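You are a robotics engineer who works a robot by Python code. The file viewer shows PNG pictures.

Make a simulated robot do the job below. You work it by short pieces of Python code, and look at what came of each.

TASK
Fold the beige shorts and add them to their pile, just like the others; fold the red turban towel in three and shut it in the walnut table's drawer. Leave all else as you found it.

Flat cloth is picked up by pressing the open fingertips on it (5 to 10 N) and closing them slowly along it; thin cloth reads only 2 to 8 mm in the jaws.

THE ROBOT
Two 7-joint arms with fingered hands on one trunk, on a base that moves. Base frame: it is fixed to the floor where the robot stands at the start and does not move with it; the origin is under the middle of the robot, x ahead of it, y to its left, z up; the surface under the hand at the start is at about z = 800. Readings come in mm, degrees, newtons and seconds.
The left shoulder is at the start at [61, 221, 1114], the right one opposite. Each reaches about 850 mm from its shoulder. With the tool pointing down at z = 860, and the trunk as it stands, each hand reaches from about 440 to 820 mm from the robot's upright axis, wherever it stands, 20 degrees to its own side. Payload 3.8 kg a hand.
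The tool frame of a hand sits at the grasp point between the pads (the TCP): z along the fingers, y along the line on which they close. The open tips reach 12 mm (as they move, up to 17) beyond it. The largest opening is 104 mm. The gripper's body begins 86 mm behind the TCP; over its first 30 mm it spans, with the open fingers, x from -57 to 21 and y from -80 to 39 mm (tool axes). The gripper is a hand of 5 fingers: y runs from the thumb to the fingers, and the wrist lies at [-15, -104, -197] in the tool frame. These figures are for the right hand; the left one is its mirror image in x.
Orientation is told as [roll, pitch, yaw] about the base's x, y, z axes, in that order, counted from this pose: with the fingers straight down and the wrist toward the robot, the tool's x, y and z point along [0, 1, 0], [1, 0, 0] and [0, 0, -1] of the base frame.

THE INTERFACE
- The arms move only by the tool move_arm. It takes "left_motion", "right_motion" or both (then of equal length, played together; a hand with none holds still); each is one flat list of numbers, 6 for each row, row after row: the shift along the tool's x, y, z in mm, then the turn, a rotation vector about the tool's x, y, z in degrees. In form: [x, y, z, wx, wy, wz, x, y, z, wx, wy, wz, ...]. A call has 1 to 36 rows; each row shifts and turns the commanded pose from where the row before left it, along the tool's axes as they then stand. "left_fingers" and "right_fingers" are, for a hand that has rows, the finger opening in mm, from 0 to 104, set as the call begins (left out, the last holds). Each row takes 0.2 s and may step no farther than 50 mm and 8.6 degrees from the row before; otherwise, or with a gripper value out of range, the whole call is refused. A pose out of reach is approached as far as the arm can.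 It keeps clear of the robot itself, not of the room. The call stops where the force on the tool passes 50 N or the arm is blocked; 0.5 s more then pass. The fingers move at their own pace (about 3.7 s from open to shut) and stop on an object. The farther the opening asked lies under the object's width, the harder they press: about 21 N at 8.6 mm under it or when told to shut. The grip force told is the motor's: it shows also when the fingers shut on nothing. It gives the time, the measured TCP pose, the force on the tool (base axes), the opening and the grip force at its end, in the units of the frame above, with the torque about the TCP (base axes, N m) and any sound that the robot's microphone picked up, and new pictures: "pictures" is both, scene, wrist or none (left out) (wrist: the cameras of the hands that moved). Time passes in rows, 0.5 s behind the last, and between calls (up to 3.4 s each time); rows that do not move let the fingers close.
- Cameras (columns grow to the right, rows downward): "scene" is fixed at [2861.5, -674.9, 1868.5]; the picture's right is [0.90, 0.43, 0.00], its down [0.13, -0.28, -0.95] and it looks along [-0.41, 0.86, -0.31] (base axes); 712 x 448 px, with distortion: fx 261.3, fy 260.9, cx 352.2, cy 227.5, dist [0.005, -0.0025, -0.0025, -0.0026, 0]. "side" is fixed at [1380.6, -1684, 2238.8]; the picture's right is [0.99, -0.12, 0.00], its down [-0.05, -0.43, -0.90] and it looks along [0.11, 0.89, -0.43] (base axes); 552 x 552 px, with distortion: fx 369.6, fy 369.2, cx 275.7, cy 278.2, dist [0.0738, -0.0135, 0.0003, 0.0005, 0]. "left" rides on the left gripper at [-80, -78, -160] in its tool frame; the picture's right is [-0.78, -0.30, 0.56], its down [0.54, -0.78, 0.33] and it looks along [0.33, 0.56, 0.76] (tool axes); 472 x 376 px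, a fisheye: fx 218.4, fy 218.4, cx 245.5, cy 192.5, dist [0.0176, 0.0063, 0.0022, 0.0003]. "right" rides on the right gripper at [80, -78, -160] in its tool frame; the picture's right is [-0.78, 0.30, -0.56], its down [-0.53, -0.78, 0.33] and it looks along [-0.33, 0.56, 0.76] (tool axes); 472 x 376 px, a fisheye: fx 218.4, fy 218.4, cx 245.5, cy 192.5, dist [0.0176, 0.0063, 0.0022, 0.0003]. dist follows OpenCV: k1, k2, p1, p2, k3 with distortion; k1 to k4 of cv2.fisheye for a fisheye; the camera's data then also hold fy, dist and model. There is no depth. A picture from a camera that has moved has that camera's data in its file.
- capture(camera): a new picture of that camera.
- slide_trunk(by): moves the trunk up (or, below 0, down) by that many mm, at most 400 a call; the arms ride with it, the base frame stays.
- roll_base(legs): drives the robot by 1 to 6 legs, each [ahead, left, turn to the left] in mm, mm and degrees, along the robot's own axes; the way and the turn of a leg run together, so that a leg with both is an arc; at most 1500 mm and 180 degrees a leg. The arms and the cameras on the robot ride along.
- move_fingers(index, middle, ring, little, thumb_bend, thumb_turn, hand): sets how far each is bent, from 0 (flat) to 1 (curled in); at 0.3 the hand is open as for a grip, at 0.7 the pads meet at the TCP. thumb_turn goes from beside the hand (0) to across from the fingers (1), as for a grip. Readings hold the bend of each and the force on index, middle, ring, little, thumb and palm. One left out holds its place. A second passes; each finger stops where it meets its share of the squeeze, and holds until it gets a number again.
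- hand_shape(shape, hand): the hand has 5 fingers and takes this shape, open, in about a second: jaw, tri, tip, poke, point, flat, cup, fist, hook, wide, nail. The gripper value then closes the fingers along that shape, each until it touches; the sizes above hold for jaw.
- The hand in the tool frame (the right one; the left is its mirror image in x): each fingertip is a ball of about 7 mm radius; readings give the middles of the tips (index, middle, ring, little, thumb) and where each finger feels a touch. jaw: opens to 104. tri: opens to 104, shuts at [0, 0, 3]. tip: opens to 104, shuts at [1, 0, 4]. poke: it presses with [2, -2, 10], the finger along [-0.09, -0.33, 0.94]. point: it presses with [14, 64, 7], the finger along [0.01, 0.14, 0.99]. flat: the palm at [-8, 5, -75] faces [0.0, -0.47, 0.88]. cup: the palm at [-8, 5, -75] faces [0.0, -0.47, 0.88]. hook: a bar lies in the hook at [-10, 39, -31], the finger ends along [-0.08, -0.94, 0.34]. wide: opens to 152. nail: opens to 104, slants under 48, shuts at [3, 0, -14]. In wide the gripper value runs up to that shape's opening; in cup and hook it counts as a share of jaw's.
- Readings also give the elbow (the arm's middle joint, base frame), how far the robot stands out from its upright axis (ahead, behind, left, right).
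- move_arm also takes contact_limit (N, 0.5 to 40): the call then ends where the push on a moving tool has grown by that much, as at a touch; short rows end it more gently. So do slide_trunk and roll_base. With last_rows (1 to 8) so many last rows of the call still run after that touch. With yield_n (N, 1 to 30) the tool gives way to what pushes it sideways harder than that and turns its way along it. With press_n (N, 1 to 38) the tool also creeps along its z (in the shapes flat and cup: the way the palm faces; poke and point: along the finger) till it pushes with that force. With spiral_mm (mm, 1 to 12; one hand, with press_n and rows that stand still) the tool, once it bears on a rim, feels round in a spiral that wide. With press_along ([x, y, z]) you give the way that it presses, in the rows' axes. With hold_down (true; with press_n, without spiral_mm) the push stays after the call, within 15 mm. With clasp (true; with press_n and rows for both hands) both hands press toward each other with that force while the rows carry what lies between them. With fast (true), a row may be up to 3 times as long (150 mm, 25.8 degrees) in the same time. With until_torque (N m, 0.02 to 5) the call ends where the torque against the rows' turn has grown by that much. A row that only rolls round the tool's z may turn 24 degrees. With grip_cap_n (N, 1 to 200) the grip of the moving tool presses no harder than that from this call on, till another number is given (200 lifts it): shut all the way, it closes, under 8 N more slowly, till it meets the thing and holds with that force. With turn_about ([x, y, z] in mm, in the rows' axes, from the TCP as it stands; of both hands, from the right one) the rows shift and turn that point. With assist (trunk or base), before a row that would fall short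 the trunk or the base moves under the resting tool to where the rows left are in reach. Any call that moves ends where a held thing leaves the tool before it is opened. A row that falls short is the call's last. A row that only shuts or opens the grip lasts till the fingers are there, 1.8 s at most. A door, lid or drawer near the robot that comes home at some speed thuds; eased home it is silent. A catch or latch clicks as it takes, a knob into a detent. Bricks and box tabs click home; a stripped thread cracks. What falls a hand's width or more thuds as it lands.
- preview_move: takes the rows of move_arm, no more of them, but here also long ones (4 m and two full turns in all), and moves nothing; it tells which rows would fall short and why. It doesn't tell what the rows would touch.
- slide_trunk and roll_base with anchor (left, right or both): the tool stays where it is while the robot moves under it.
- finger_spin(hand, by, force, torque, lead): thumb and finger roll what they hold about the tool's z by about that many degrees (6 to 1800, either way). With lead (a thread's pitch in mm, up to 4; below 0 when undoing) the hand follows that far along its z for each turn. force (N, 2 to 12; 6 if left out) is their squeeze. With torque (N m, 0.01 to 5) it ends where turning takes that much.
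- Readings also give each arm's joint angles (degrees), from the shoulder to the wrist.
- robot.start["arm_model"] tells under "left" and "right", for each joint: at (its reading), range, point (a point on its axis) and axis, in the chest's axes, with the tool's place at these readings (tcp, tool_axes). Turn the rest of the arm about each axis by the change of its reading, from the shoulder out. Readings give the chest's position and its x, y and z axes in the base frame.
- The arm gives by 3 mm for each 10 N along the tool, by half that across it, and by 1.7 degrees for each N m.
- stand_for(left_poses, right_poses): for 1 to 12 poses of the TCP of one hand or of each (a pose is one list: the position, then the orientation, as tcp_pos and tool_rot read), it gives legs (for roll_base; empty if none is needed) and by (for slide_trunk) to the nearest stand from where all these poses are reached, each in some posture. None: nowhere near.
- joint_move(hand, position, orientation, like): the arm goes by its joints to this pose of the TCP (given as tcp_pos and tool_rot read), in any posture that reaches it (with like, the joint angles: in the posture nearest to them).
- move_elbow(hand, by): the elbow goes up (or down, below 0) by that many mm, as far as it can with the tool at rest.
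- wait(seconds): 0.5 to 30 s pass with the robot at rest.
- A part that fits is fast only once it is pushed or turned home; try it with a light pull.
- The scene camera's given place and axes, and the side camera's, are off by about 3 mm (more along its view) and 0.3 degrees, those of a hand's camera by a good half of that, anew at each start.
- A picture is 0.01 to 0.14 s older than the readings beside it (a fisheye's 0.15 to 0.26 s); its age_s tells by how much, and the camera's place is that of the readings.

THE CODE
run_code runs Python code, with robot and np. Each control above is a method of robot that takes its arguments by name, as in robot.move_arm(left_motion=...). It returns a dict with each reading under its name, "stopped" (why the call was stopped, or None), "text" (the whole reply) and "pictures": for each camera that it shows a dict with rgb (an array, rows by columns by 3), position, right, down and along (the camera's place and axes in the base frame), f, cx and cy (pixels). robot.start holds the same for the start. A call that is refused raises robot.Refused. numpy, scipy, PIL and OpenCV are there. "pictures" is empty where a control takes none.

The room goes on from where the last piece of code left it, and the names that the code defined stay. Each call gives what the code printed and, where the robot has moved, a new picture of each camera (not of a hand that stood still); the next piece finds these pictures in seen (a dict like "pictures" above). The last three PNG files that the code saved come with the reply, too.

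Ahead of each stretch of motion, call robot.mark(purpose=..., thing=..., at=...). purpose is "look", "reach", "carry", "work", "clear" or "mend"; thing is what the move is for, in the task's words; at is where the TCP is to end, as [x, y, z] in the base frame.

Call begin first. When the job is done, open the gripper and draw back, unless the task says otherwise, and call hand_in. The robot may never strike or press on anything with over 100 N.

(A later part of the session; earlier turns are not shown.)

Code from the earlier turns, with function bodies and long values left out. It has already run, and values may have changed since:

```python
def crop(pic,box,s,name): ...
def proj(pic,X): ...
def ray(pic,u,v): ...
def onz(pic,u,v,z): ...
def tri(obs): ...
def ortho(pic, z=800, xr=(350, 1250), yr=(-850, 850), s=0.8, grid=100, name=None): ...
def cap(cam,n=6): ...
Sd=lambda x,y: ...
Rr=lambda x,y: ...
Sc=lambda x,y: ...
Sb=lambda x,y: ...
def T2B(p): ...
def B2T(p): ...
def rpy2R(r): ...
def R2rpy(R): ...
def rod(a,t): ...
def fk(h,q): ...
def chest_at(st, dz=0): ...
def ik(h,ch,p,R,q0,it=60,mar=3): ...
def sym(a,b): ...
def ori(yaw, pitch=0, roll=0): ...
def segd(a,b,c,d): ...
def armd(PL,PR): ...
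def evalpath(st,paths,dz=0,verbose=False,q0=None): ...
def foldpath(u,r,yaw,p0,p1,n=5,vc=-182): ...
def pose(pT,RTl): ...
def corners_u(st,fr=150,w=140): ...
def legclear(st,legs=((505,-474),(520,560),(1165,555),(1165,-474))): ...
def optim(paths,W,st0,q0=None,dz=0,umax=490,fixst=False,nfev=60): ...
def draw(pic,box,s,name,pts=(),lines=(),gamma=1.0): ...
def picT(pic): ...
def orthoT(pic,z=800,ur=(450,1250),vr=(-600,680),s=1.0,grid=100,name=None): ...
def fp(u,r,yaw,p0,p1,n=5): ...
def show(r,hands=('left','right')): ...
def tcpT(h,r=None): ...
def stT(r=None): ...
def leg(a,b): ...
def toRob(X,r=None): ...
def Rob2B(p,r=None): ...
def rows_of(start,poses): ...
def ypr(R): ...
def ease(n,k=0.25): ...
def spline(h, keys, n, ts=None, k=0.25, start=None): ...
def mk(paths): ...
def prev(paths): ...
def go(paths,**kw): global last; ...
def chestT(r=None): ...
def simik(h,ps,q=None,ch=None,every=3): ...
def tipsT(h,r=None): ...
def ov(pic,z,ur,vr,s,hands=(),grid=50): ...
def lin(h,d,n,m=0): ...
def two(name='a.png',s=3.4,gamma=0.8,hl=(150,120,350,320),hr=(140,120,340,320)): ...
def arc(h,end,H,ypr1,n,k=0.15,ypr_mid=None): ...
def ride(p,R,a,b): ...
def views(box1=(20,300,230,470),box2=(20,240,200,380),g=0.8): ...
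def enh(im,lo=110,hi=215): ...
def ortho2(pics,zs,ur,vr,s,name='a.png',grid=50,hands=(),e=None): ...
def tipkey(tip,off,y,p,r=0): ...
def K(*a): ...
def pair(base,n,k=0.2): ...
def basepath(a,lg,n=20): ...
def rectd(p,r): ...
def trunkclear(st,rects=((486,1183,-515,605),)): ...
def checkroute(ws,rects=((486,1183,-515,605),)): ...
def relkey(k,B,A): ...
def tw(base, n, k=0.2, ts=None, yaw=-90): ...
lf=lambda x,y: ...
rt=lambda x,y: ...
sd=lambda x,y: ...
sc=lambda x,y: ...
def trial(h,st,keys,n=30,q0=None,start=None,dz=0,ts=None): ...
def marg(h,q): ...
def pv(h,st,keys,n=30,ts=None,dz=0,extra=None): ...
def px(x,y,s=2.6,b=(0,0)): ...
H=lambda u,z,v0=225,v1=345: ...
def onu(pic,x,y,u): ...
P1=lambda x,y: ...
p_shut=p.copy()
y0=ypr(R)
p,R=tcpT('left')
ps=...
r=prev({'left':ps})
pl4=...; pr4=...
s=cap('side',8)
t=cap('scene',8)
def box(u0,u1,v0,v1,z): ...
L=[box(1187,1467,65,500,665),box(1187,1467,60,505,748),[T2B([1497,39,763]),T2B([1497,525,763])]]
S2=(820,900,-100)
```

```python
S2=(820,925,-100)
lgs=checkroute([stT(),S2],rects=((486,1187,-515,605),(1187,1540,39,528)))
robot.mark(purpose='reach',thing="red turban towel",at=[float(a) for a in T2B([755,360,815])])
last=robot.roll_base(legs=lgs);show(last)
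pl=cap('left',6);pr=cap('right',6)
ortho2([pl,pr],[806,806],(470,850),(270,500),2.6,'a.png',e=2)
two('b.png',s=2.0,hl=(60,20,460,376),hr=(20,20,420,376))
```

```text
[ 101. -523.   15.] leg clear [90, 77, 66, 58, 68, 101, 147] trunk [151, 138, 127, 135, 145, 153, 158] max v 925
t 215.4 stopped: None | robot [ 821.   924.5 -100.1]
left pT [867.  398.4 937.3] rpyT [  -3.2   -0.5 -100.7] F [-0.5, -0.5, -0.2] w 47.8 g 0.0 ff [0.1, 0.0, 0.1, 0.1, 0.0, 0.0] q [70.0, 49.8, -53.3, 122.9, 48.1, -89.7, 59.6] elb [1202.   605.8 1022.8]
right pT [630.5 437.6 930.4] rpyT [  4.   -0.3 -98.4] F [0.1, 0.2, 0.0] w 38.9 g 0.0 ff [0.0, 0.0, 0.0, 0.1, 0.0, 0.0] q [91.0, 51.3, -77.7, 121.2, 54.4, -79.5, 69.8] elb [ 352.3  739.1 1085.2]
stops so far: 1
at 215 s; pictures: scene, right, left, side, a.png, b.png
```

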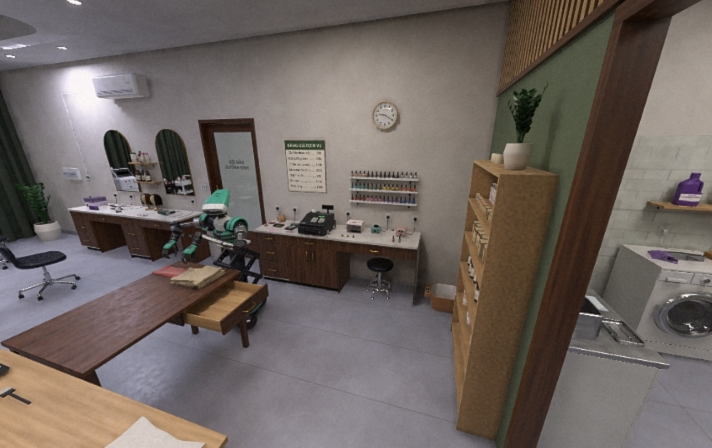

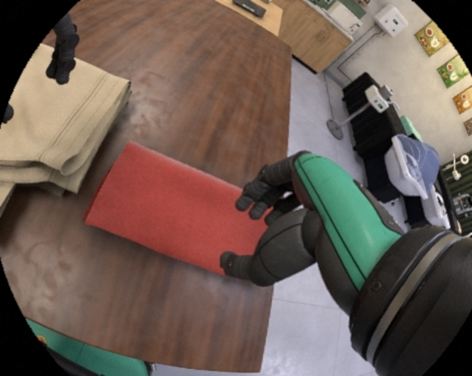

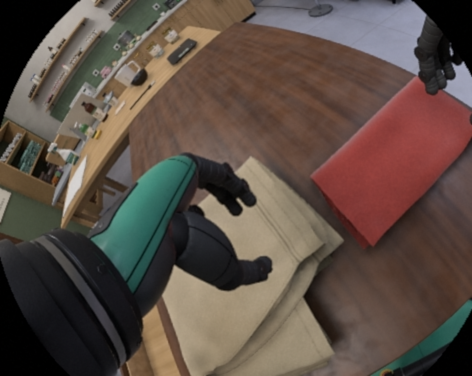

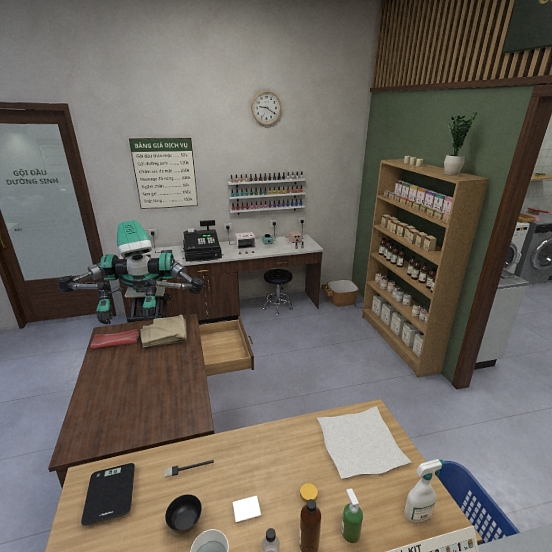

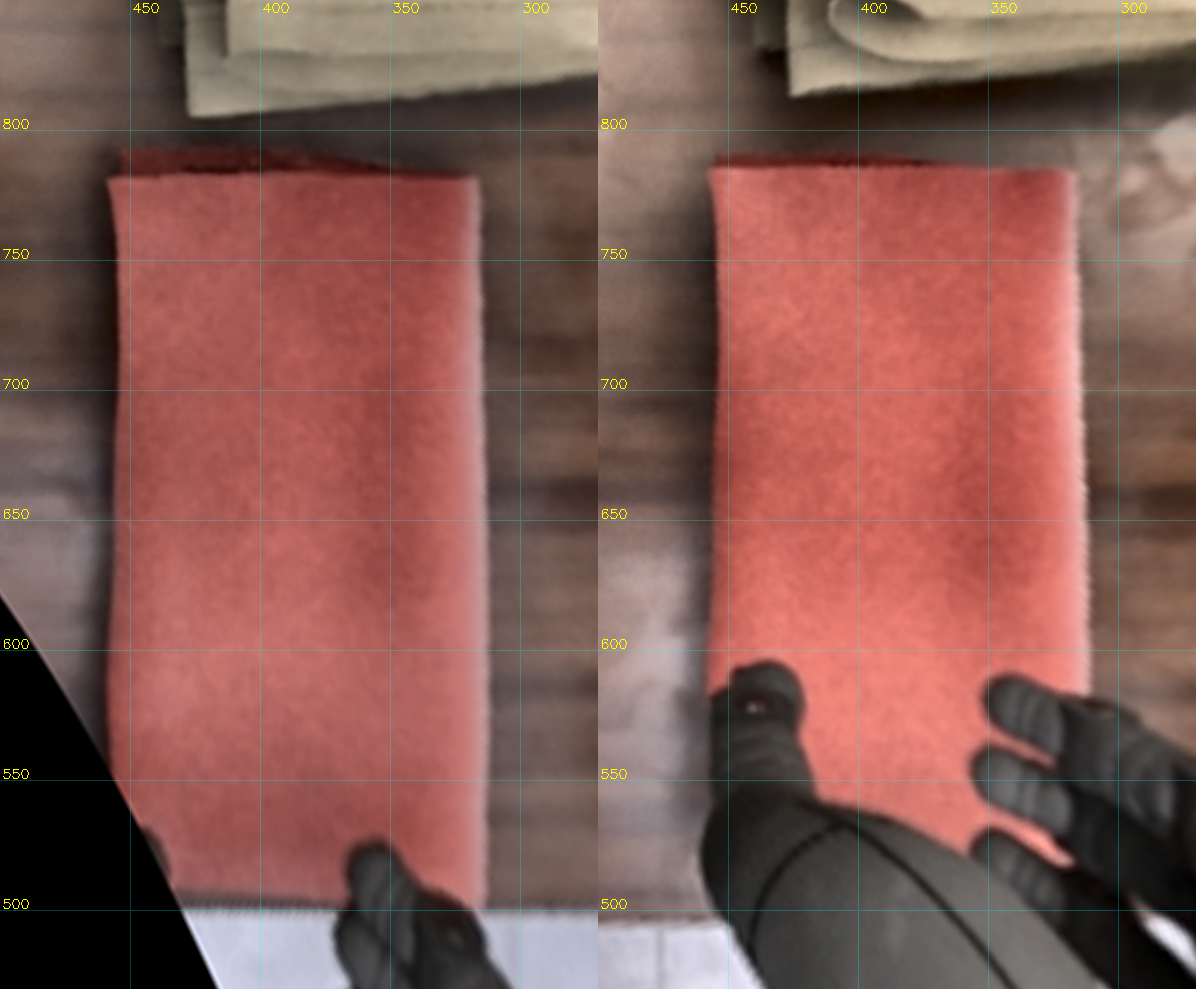

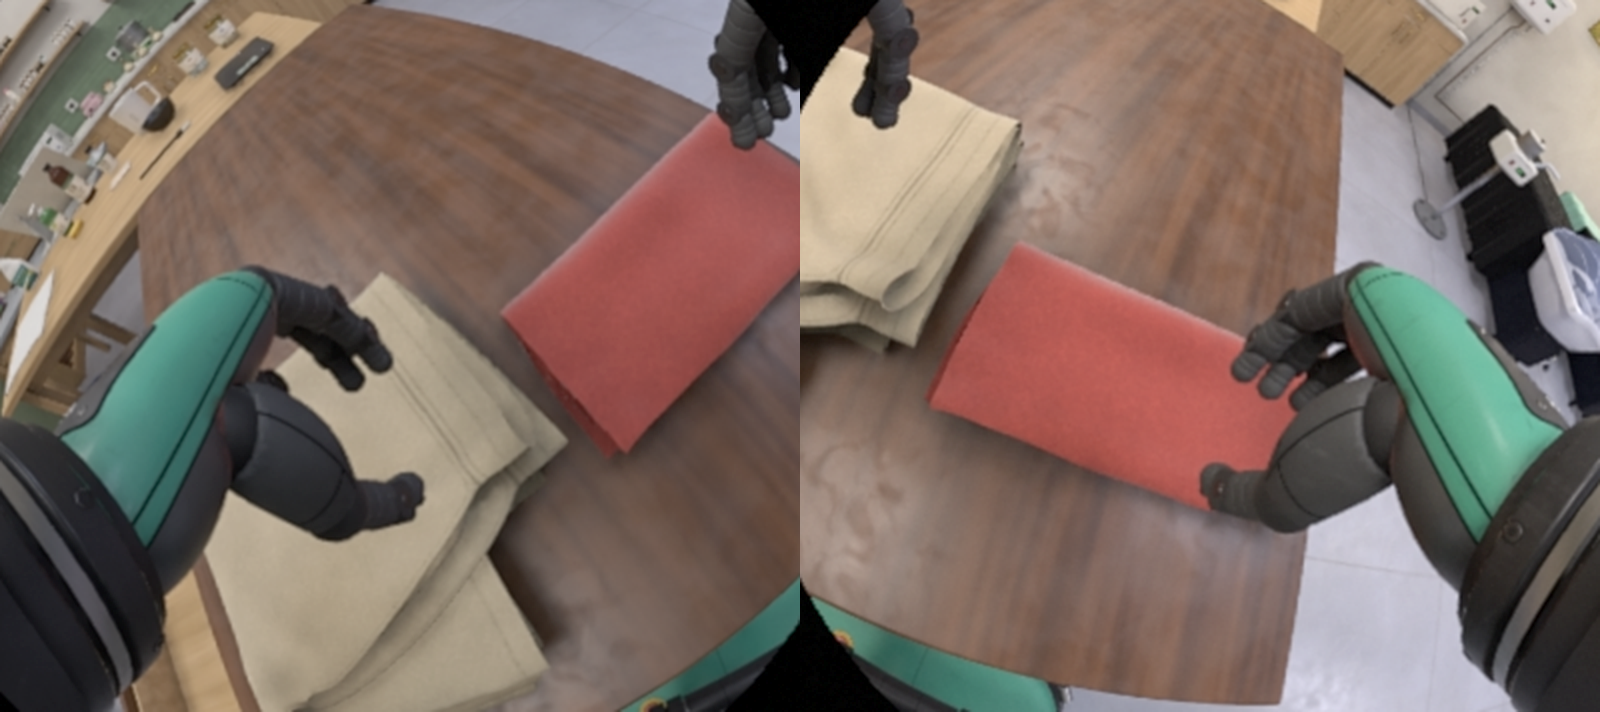

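```python
pl=cap('left',14)
draw(pl,(295,160,390,260),10,'a.png',gamma=0.55)
q=[(312,177),(372,247),(366,247)]
for z in (797,806,820,830):print(z,[np.round(B2T(onz(pl,*a,z))) for a in q])
X,e=tri([(pl,311.5,176.5),(pr,129,141.5)]);print(B2T(X),e)
X,e=tri([(pl,373,246),(pr,86,222)]);print(B2T(X),e)
print(B2T(pl['position']),B2T(pr['position']))
```

```text
797 [array([779., 316., 797.]), array([782., 458., 797.]), array([788., 453., 797.])]
806 [array([780., 321., 806.]), array([783., 459., 806.]), array([789., 454., 806.])]
820 [array([782., 329., 820.]), array([784., 461., 820.]), array([790., 456., 820.])]
830 [array([783., 335., 830.]), array([785., 462., 830.]), array([790., 457., 830.])]
[781.  324.9 814.3] [array([0.1, 0. ]), array([ 0. , -0.1])]
[781.4 458.6 815.2] [array([-0.4, -1. ]), array([-0.6,  0.9])]
[ 811.9  489.6 1102. ] [ 709.4  505.9 1095.8]
at 215 s; pictures: a.png
```

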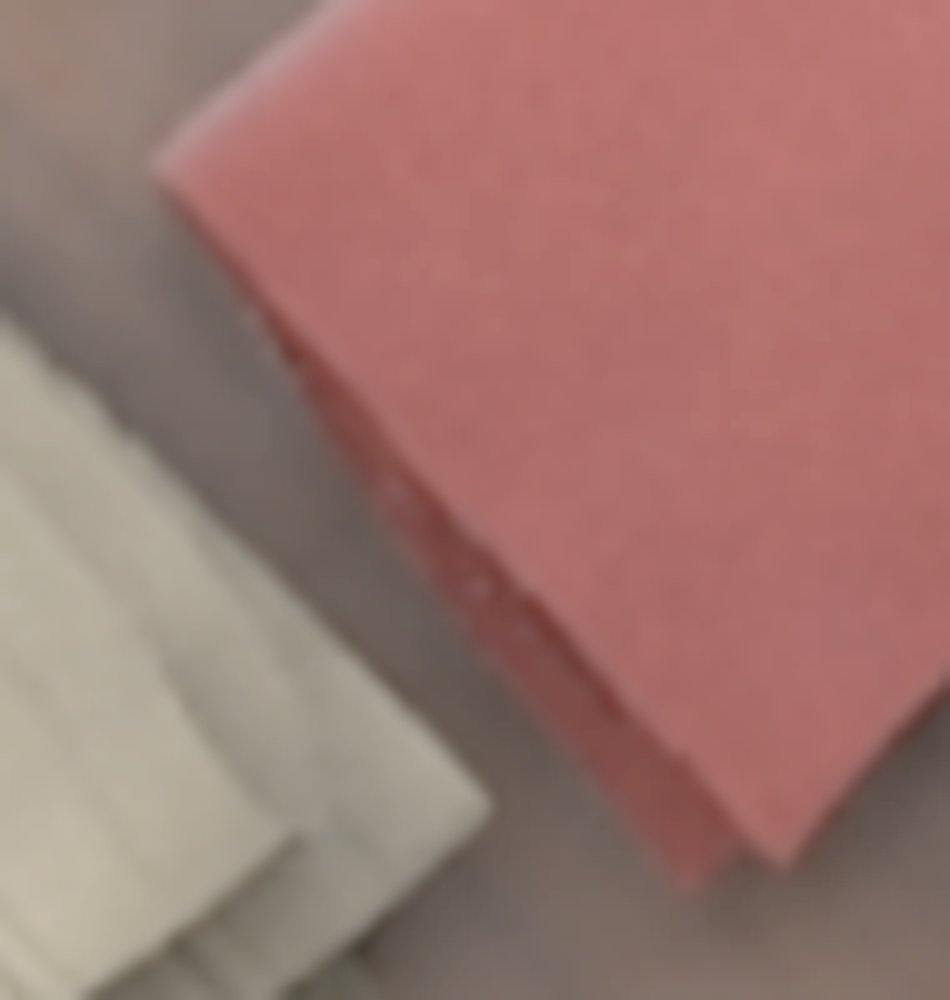

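```python
D=213
P={'left':spline('left',[[785,377,915,-94,0,-3],[756,368,872,-91,0,-3],[754,367,834,-90,0,-3]],10,ts=[.48,.76,1],k=.25),
   'right':spline('right',[[565,383,905,-91,0,4],[543,366,870,-89,0,4],[541,364,835,-88.5,0,4]],10,ts=[.48,.76,1],k=.25)}
r=prev(P)
if 'every row' in r['text']:
    go(P,left_fingers=48,right_fingers=48)
    print(tipsT('left'),tipsT('right'))
    pl=cap('left',6);pr=cap('right',6)
    ortho2([pl,pr],[812,812],(470,850),(270,500),2.6,'a.png',hands=('left','right'))
    two('b.png',s=3.0,hl=(170,110,420,350),hr=(70,110,320,350))
```

```text
every row is in reach
left fingertips at the last pose, as now bent (base frame): [[689.0, 436.0, 830.0], [706.0, 439.0, 829.0], [721.0, 479.0, 887.0], [733.0, 482.0, 894.0], [690.0, 500.0, 831.0]]
right fingertips at the last pose, as now bent (base frame): [[495.0, 410.0, 831.0], [478.0, 407.0, 830.0], [461.0, 404.0, 832.0], [447.0, 400.0, 843.0], [480.0, 463.0, 831.0]]
t 217.9 stopped: None | robot [ 821.2  924.5 -100.1]
left pT [752.5 366.6 833.5] rpyT [ -2.8   0.  -90.1] F [-0.5, 0.0, -0.1] w 47.8 g 0.1 ff [0.0, 0.1, 0.0, 0.1, 0.0, 0.0] q [69.1, 25.5, -68.2, 100.4, 28.1, -88.9, 74.4] elb [1087.1  571.4  980. ]
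right pT [540.2 364.2 833.6] rpyT [  4.2   0.2 -88.4] F [-0.1, -0.1, 0.0] w 46.7 g 0.0 ff [0.0, 0.1, 0.1, 0.0, 0.0, 0.0] q [81.9, 53.3, -80.2, 98.2, 58.7, -54.3, 41.0] elb [ 348.4  753.8 1056.1]
left joints allow a turn about the tool's z of: [160.0, -120.0]
right joints allow a turn about the tool's z of: [140.0, -110.0]
stops so far: 1
[[743.7 335.6 829.8]
 [760.7 335.8 829. ]
 [780.2 372.9 886.9]
 [792.5 374.4 893.9]
 [751.4 398.1 830.2]] [[547.7 333.7 829.6]
 [530.5 332.2 829.1]
 [512.9 332.2 831.9]
 [497.9 330.2 842.5]
 [539.8 395.9 831. ]]
at 218 s; pictures: scene, right, left, side, a.png, b.png
```

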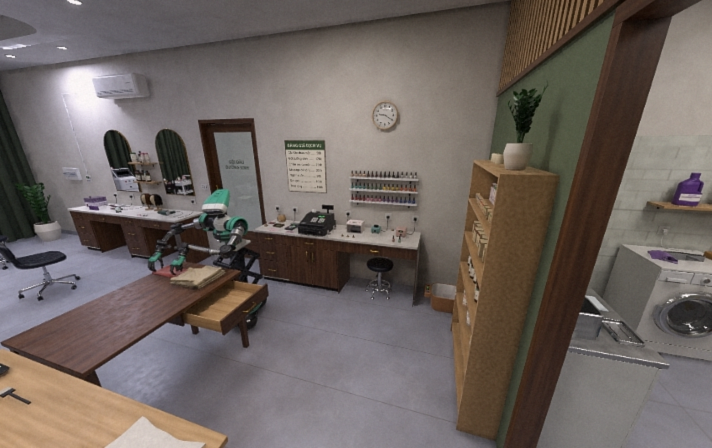

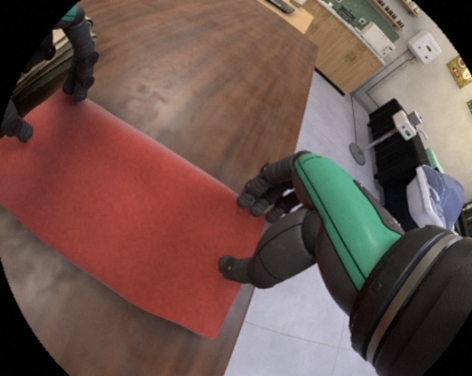

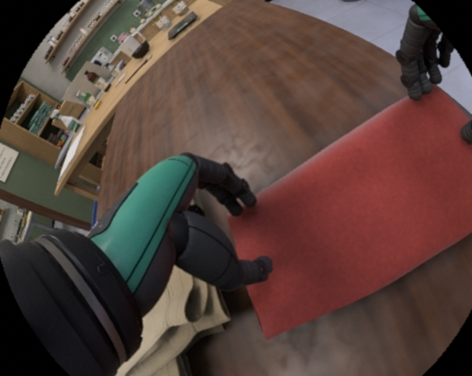

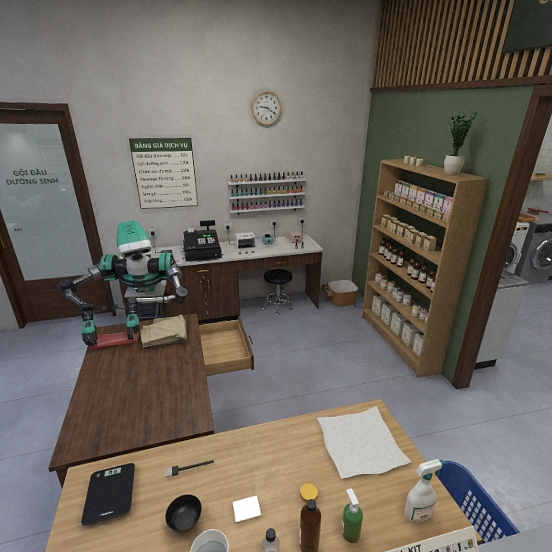

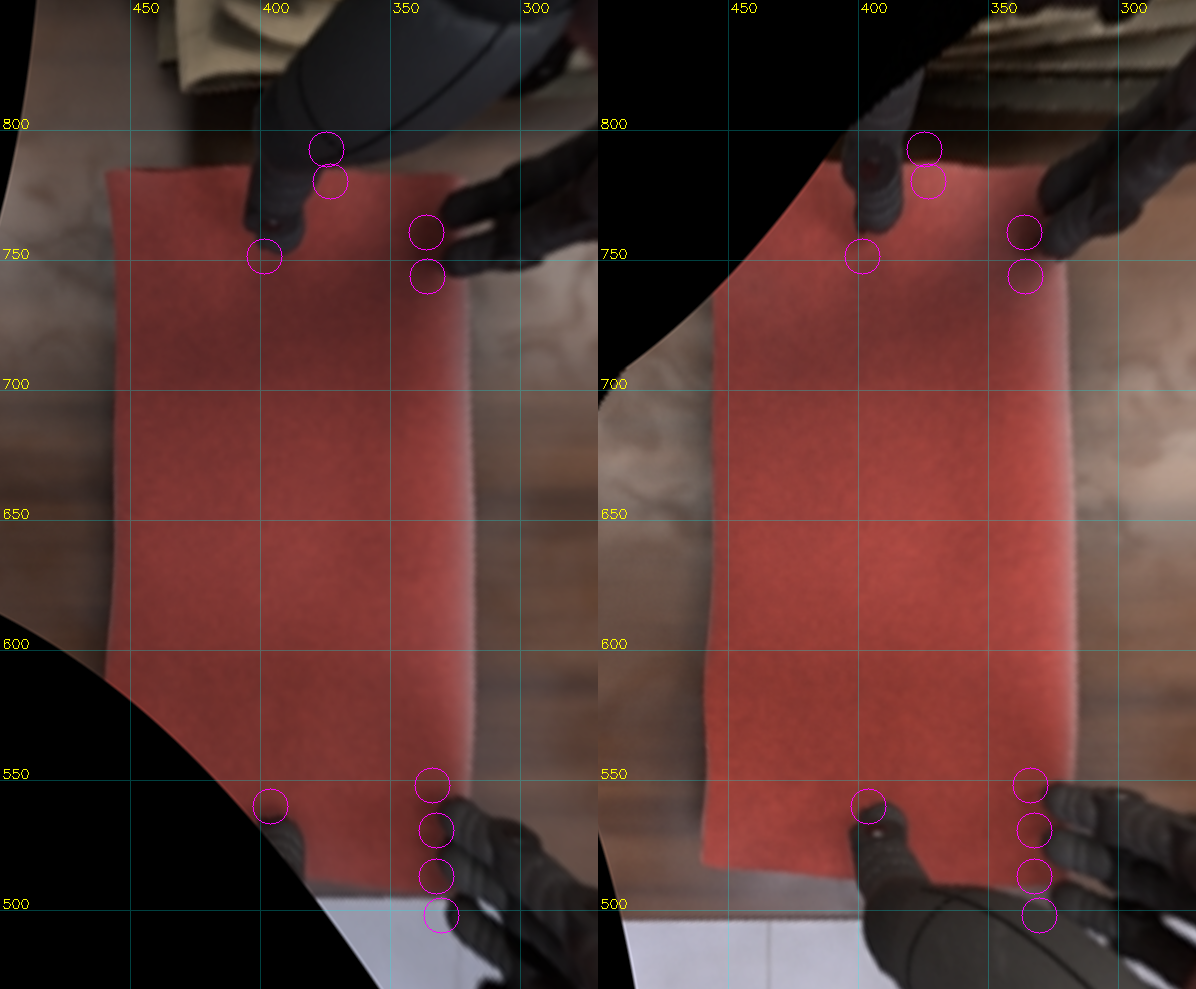

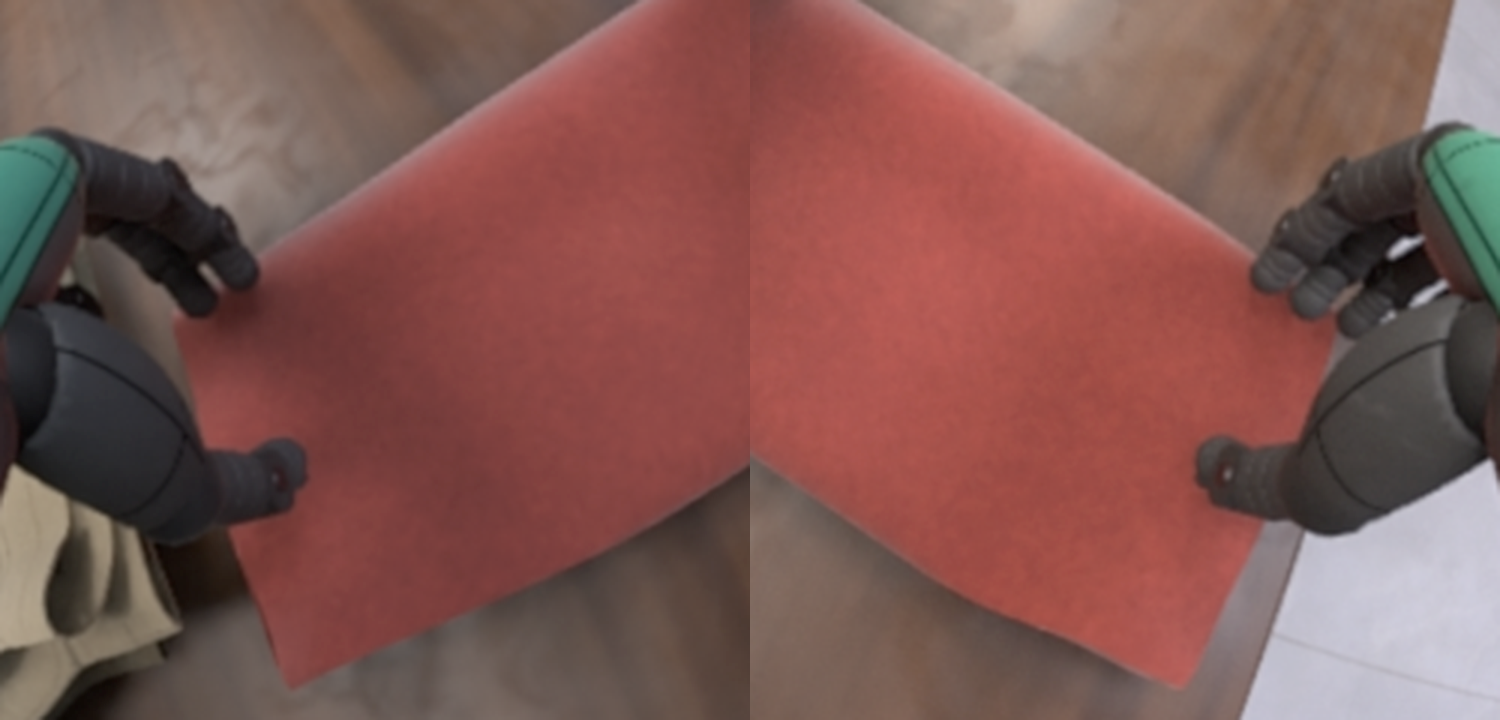

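```python
go({h:lin(h,[0,2,-15],4,5) for h in ('left','right')},press_n=7)
two('a.png',s=3.0,hl=(170,110,420,350),hr=(70,110,320,350))
zc={h:tcpT(h)[0][2] for h in ('left','right')}
ok=all(last[h+'_ft_force'][2]>4 for h in ('left','right'))
if ok:
    last=robot.move_arm(left_motion=[0]*6*10,right_motion=[0]*6*10,left_fingers=0,right_fingers=0,press_n=7);show(last)
    two('b.png',s=3.0,hl=(170,110,420,350),hr=(70,110,320,350))
```

```text
t 220.3 stopped: None | robot [ 821.2  924.5 -100.1]
left pT [752.5 368.6 815.8] rpyT [ -3.   -0.3 -90.1] F [-0.4, -1.4, 7.4] w 47.5 g 0.0 ff [0.0, 0.0, 0.1, 0.0, 0.0, 0.1] q [67.2, 25.5, -68.9, 99.7, 26.1, -87.0, 75.0] elb [1087.6  575.4  972. ]
right pT [540.7 365.4 817.1] rpyT [  4.2  -0.1 -88.4] F [-0.8, 0.0, 7.0] w 47.8 g 0.1 ff [0.1, 0.0, 0.1, 0.1, 0.0, 0.1] q [79.9, 52.9, -80.4, 97.4, 56.7, -52.5, 41.6] elb [ 349.6  754.8 1047.9]
left joints allow a turn about the tool's z of: [160.0, -120.0]
right joints allow a turn about the tool's z of: [140.0, -110.0]
stops so far: 1
t 224.5 stopped: None | robot [ 821.2  924.6 -100.1]
left pT [753.1 368.8 817.5] rpyT [ -2.9   0.  -90.1] F [-0.2, -0.3, 5.9] w 0.0 g 20.8 ff [0.0, 0.0, 0.2, 0.0, 0.1, 0.1] q [67.3, 25.4, -68.7, 99.7, 26.4, -87.4, 74.9] elb [1087.6  575.4  972. ]
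right pT [540.9 365.3 818.4] rpyT [  4.1  -0.2 -88.5] F [-0.7, -1.2, 6.7] w 0.0 g 20.6 ff [0.0, 0.1, 0.0, 0.0, 0.0, 0.0] q [80.0, 52.9, -80.3, 97.6, 56.7, -52.6, 41.7] elb [ 349.4  754.8 1049. ]
left joints allow a turn about the tool's z of: [160.0, -120.0]
right joints allow a turn about the tool's z of: [140.0, -110.0]
stops so far: 1
at 225 s; pictures: scene, right, left, side, a.png, b.png
```

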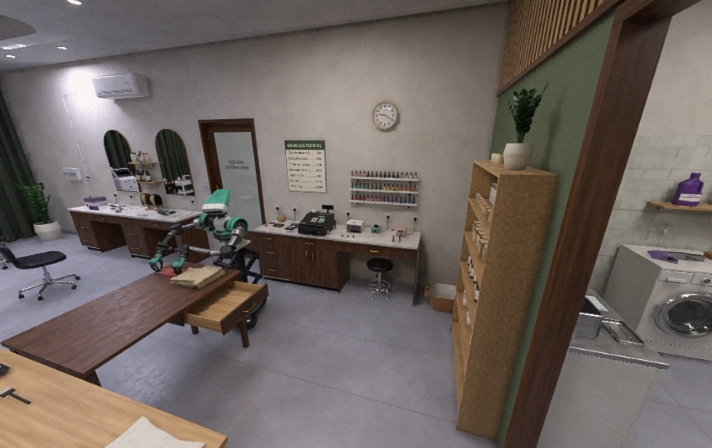

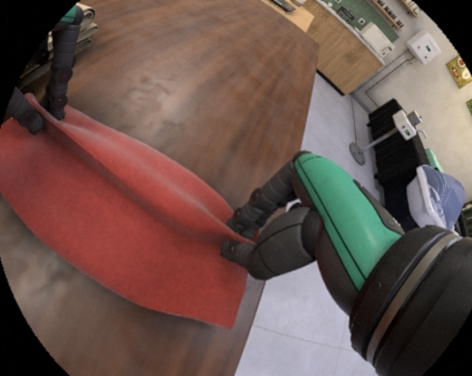

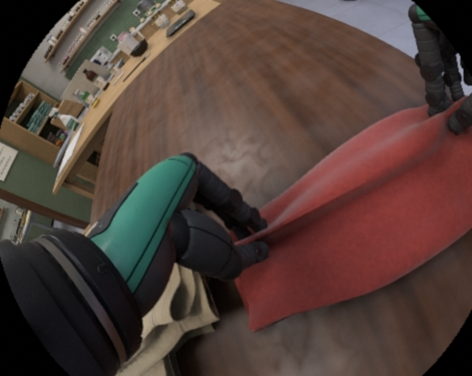

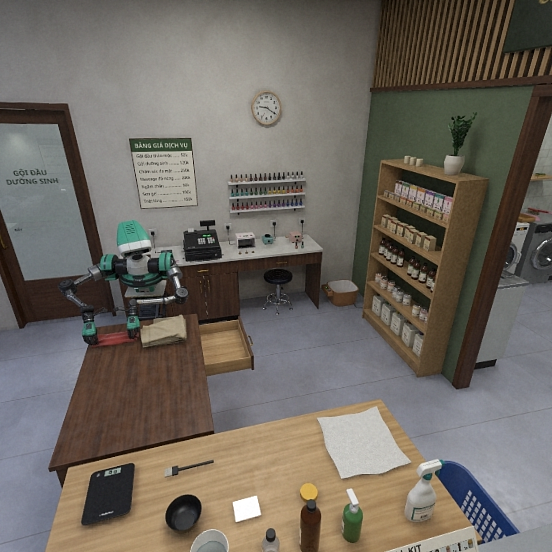

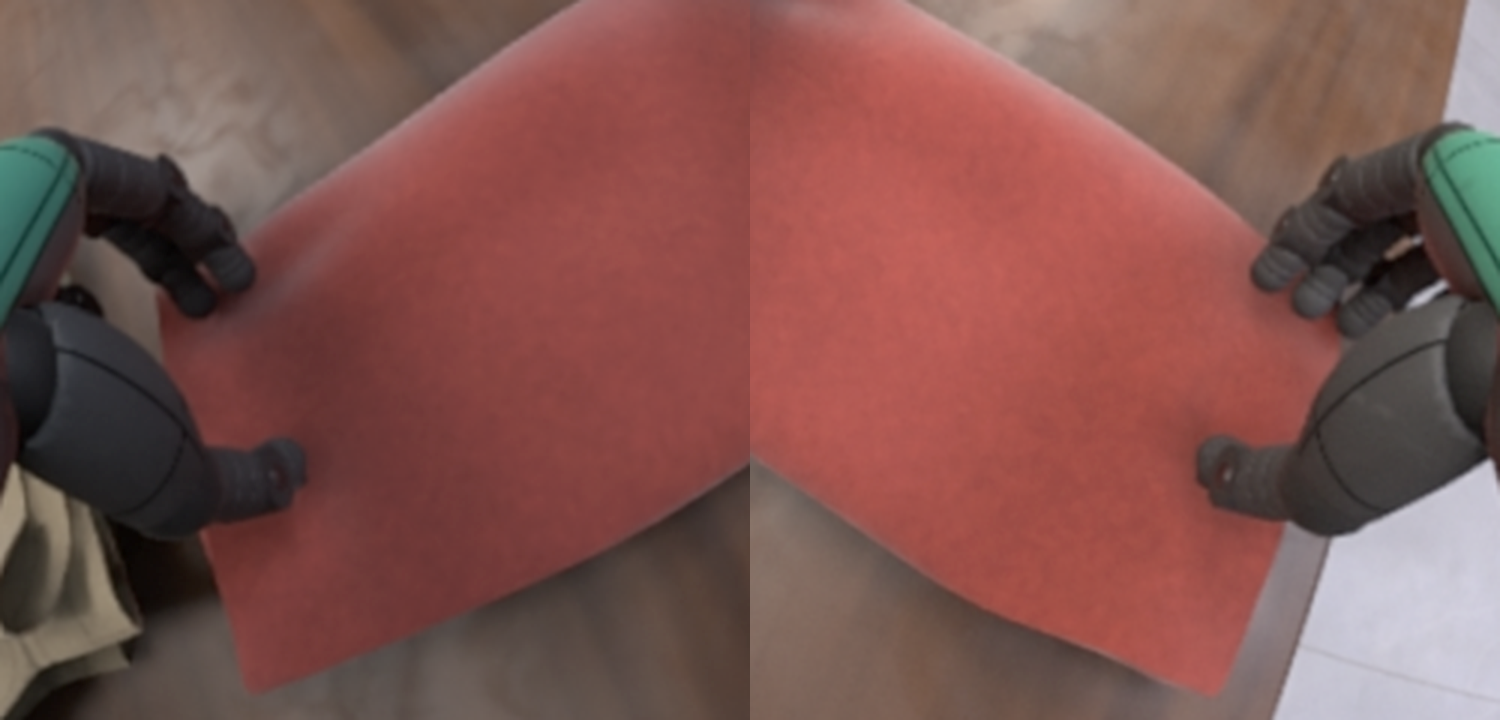

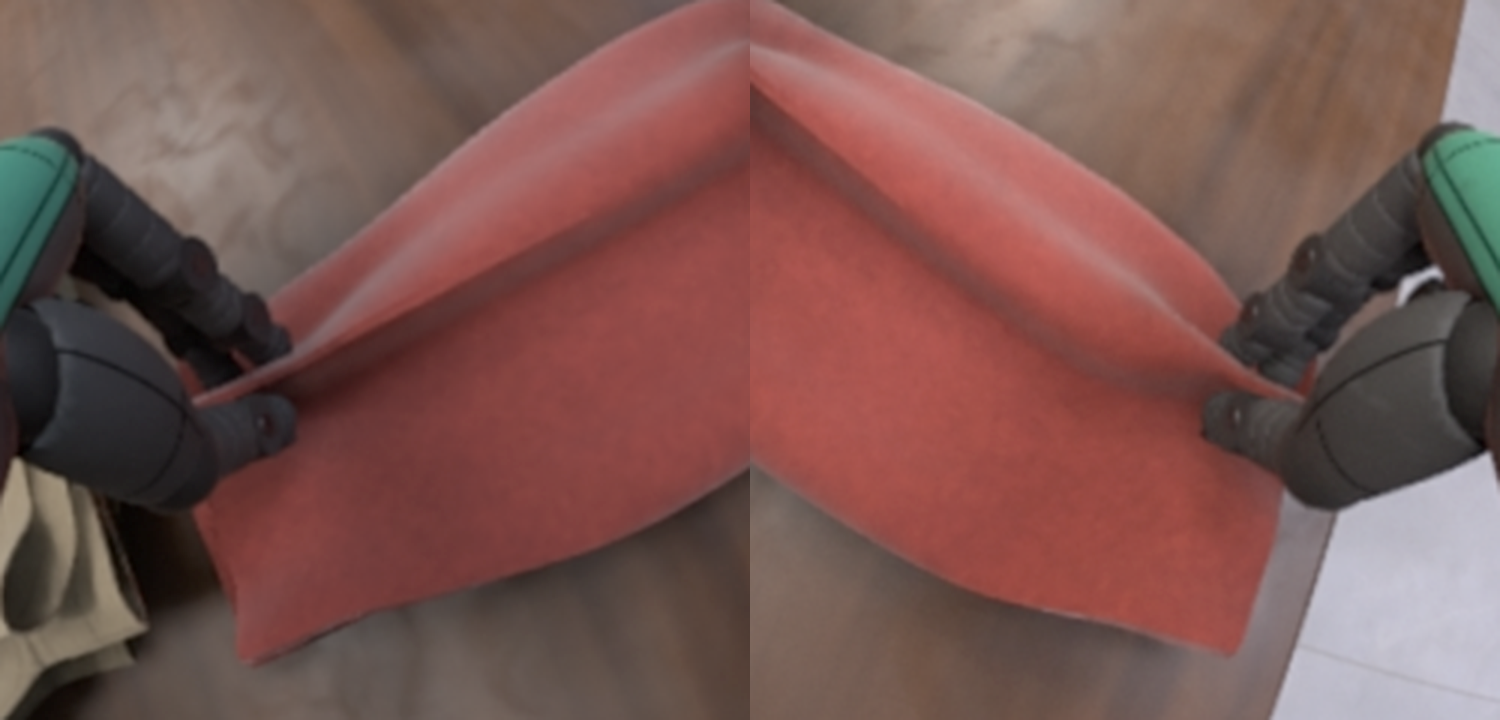

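```python
robot.mark(purpose='carry',thing="red turban towel",at=[float(a) for a in T2B([1310,175,690])])
go({h:lin(h,[0,10,52],6) for h in ('left','right')})
two('c.png',s=2.6,hl=(170,70,472,376),hr=(10,70,312,376))
s=cap('side',6);t=cap('scene',6)
draw(s,(75,310,155,365),13,'a.png',gamma=.8);draw(t,(140,245,210,290),15,'b.png',gamma=.8)
```

```text
t 226.4 stopped: None | robot [ 821.2  924.5 -100.1]
left pT [752.5 378.6 865.4] rpyT [ -2.8   0.  -90. ] F [-1.5, -0.4, -0.3] w 0.0 g 21.0 ff [0.1, 0.0, 0.1, 0.0, 0.0, 0.0] q [70.1, 25.2, -65.4, 104.1, 29.5, -94.2, 74.0] elb [1085.8  568.5  984.9]
right pT [540.5 375.3 864.9] rpyT [  4.2   0.1 -88.5] F [1.2, 0.2, -0.4] w 0.0 g 20.9 ff [0.0, 0.0, 0.1, 0.0, 0.0, 0.0] q [83.1, 55.6, -77.3, 102.3, 60.5, -58.4, 41.0] elb [ 341.4  763.1 1063.9]
left joints allow a turn about the tool's z of: [180.0, -120.0]
right joints allow a turn about the tool's z of: [160.0, -120.0]
stops so far: 1
at 228 s; pictures: scene, right, left, side, c.png, a.png, b.png
```

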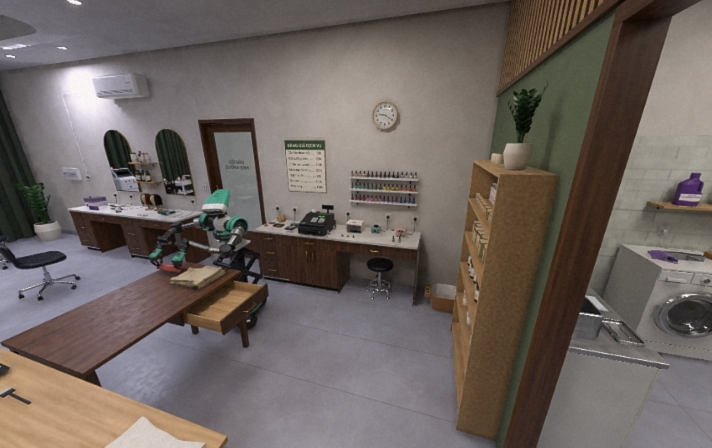

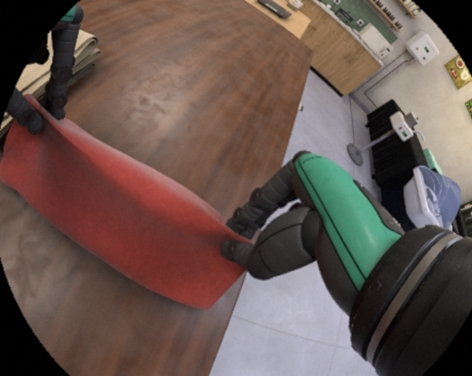

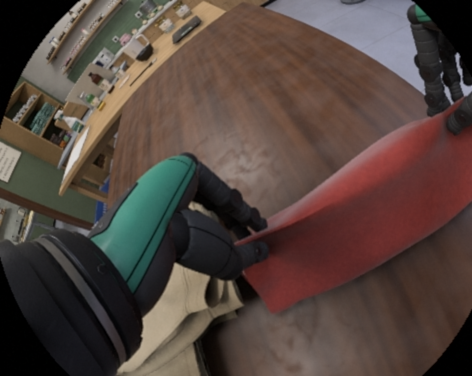

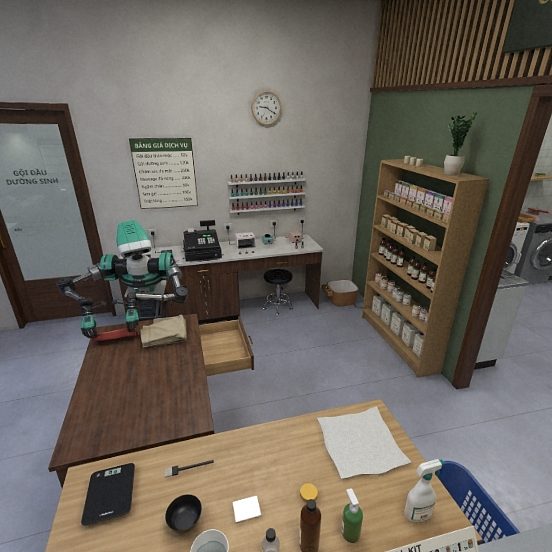

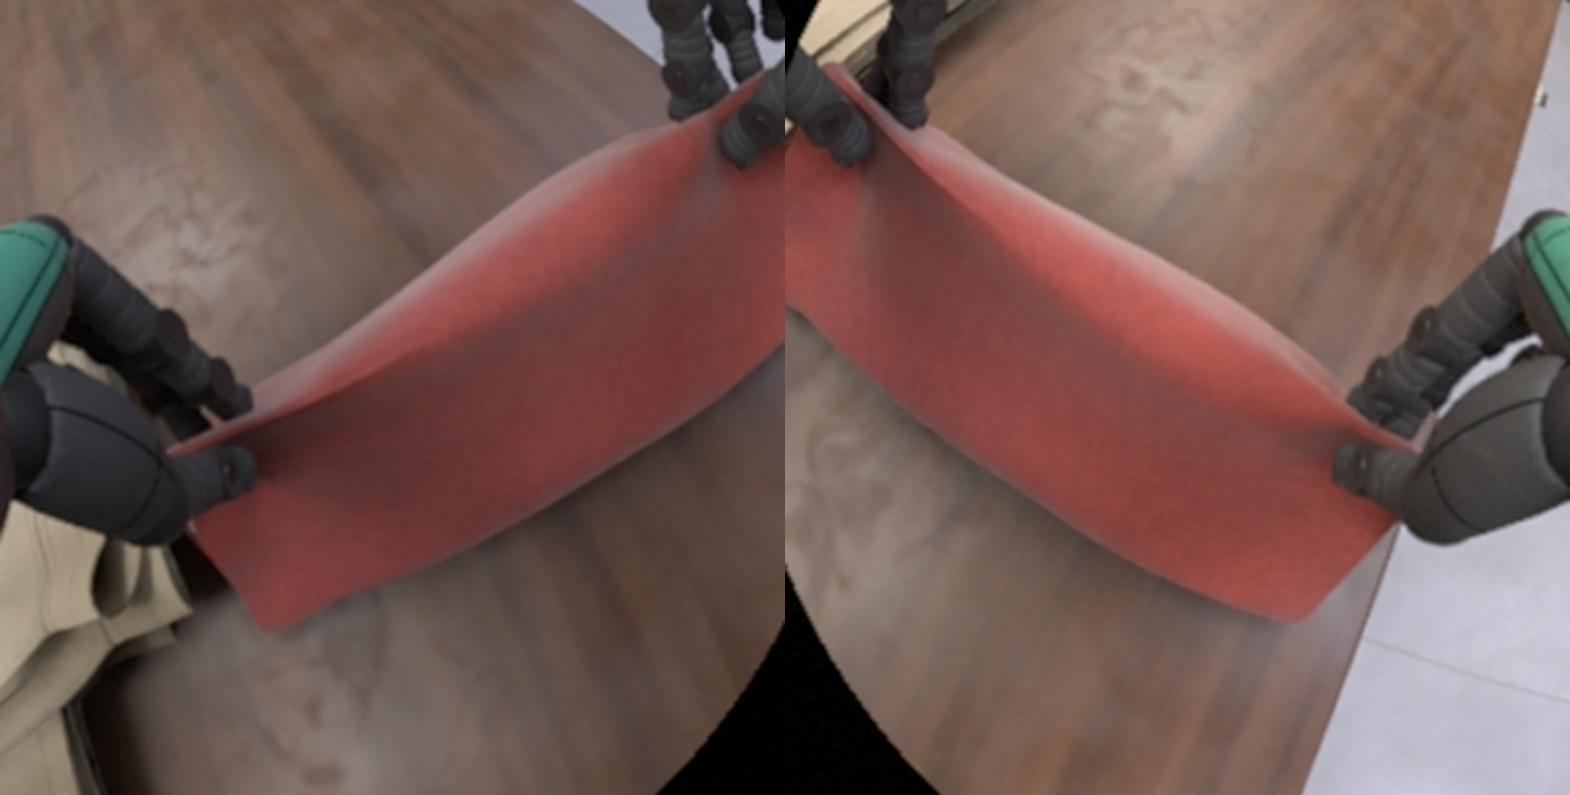

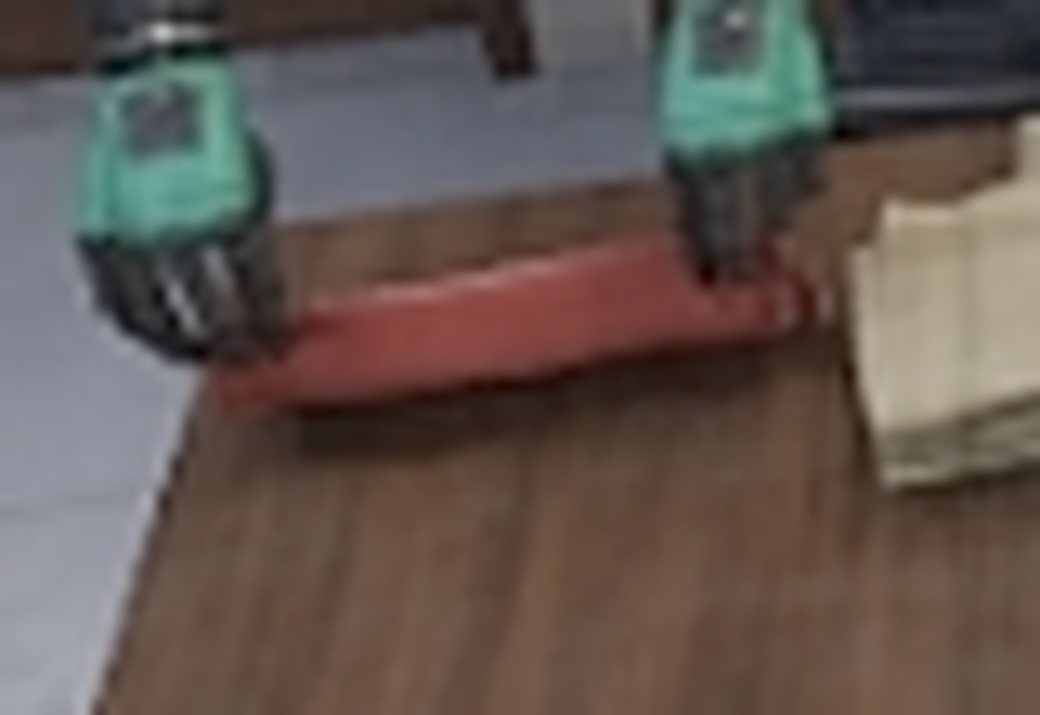

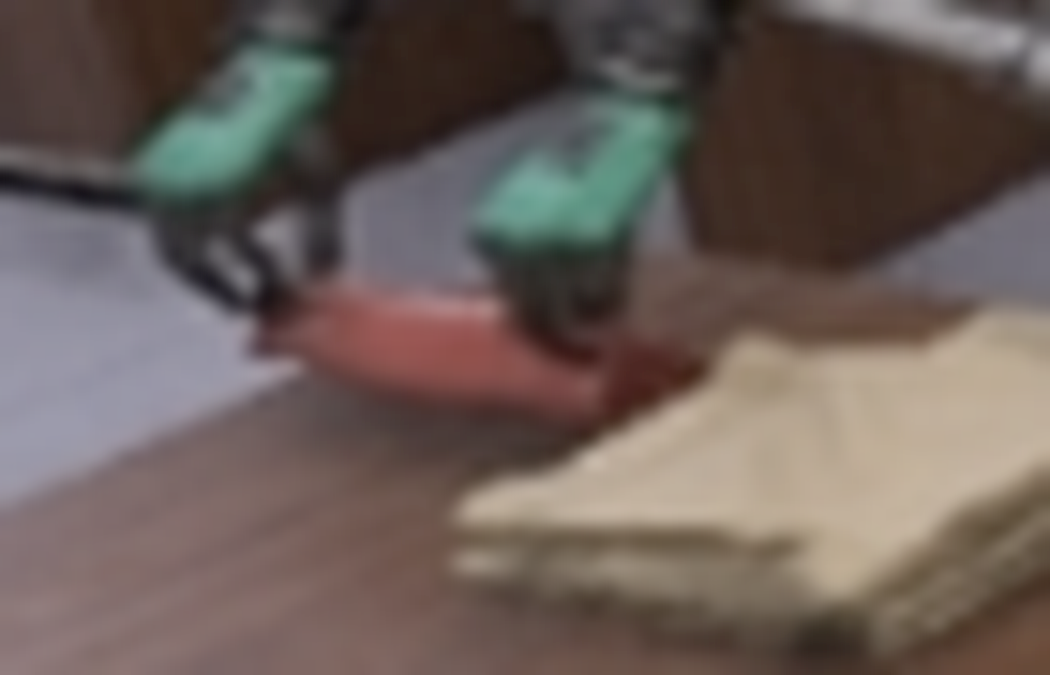

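```python
P={h:spline(h,[list(tcpT(h)[0]+[0,18,60])+list(ypr(tcpT(h)[1])),list(tcpT(h)[0]+[0,48,122])+list(ypr(tcpT(h)[1]))],9) for h in ('left','right')}
r=prev(P)
if 'every row' in r['text']:
    go(P)
    two('c.png',s=2.6,hl=(170,70,472,376),hr=(10,70,312,376))
    s=cap('side',6);t=cap('scene',6)
    draw(s,(75,290,165,355),12,'a.png',gamma=.8);draw(t,(140,230,220,290),13,'b.png',gamma=.8)
```

```text
every row is in reach
left fingertips at the last pose, as now bent (base frame): [[676.0, 524.0, 984.0], [694.0, 527.0, 982.0], [713.0, 537.0, 1051.0], [725.0, 539.0, 1056.0], [682.0, 547.0, 984.0]]
right fingertips at the last pose, as now bent (base frame): [[484.0, 494.0, 983.0], [469.0, 491.0, 981.0], [449.0, 490.0, 983.0], [435.0, 487.0, 995.0], [477.0, 514.0, 984.0]]
t 229.8 stopped: None | robot [ 821.2  924.6 -100.1]
left pT [752.6 426.9 986.9] rpyT [ -2.9   0.1 -89.9] F [-1.5, -0.5, -0.4] w 0.0 g 21.1 ff [0.1, 0.0, 0.0, 0.0, 0.0, 0.0] q [85.6, 25.0, -63.6, 112.6, 45.4, -108.3, 79.9] elb [1081.1  542.9 1056. ]
right pT [541.4 424.3 987. ] rpyT [  4.2   0.1 -88.5] F [1.1, 0.4, -0.5] w 0.0 g 21.4 ff [0.1, 0.1, 0.0, 0.0, 0.0, 0.0] q [93.5, 62.5, -70.4, 113.4, 72.0, -72.6, 41.3] elb [ 325.1  788.4 1104. ]
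left joints allow a turn about the tool's z of: [230.0, -120.0]
right joints allow a turn about the tool's z of: [160.0, -180.0]
stops so far: 1
at 230 s; pictures: scene, right, left, side, c.png, a.png, b.png
```

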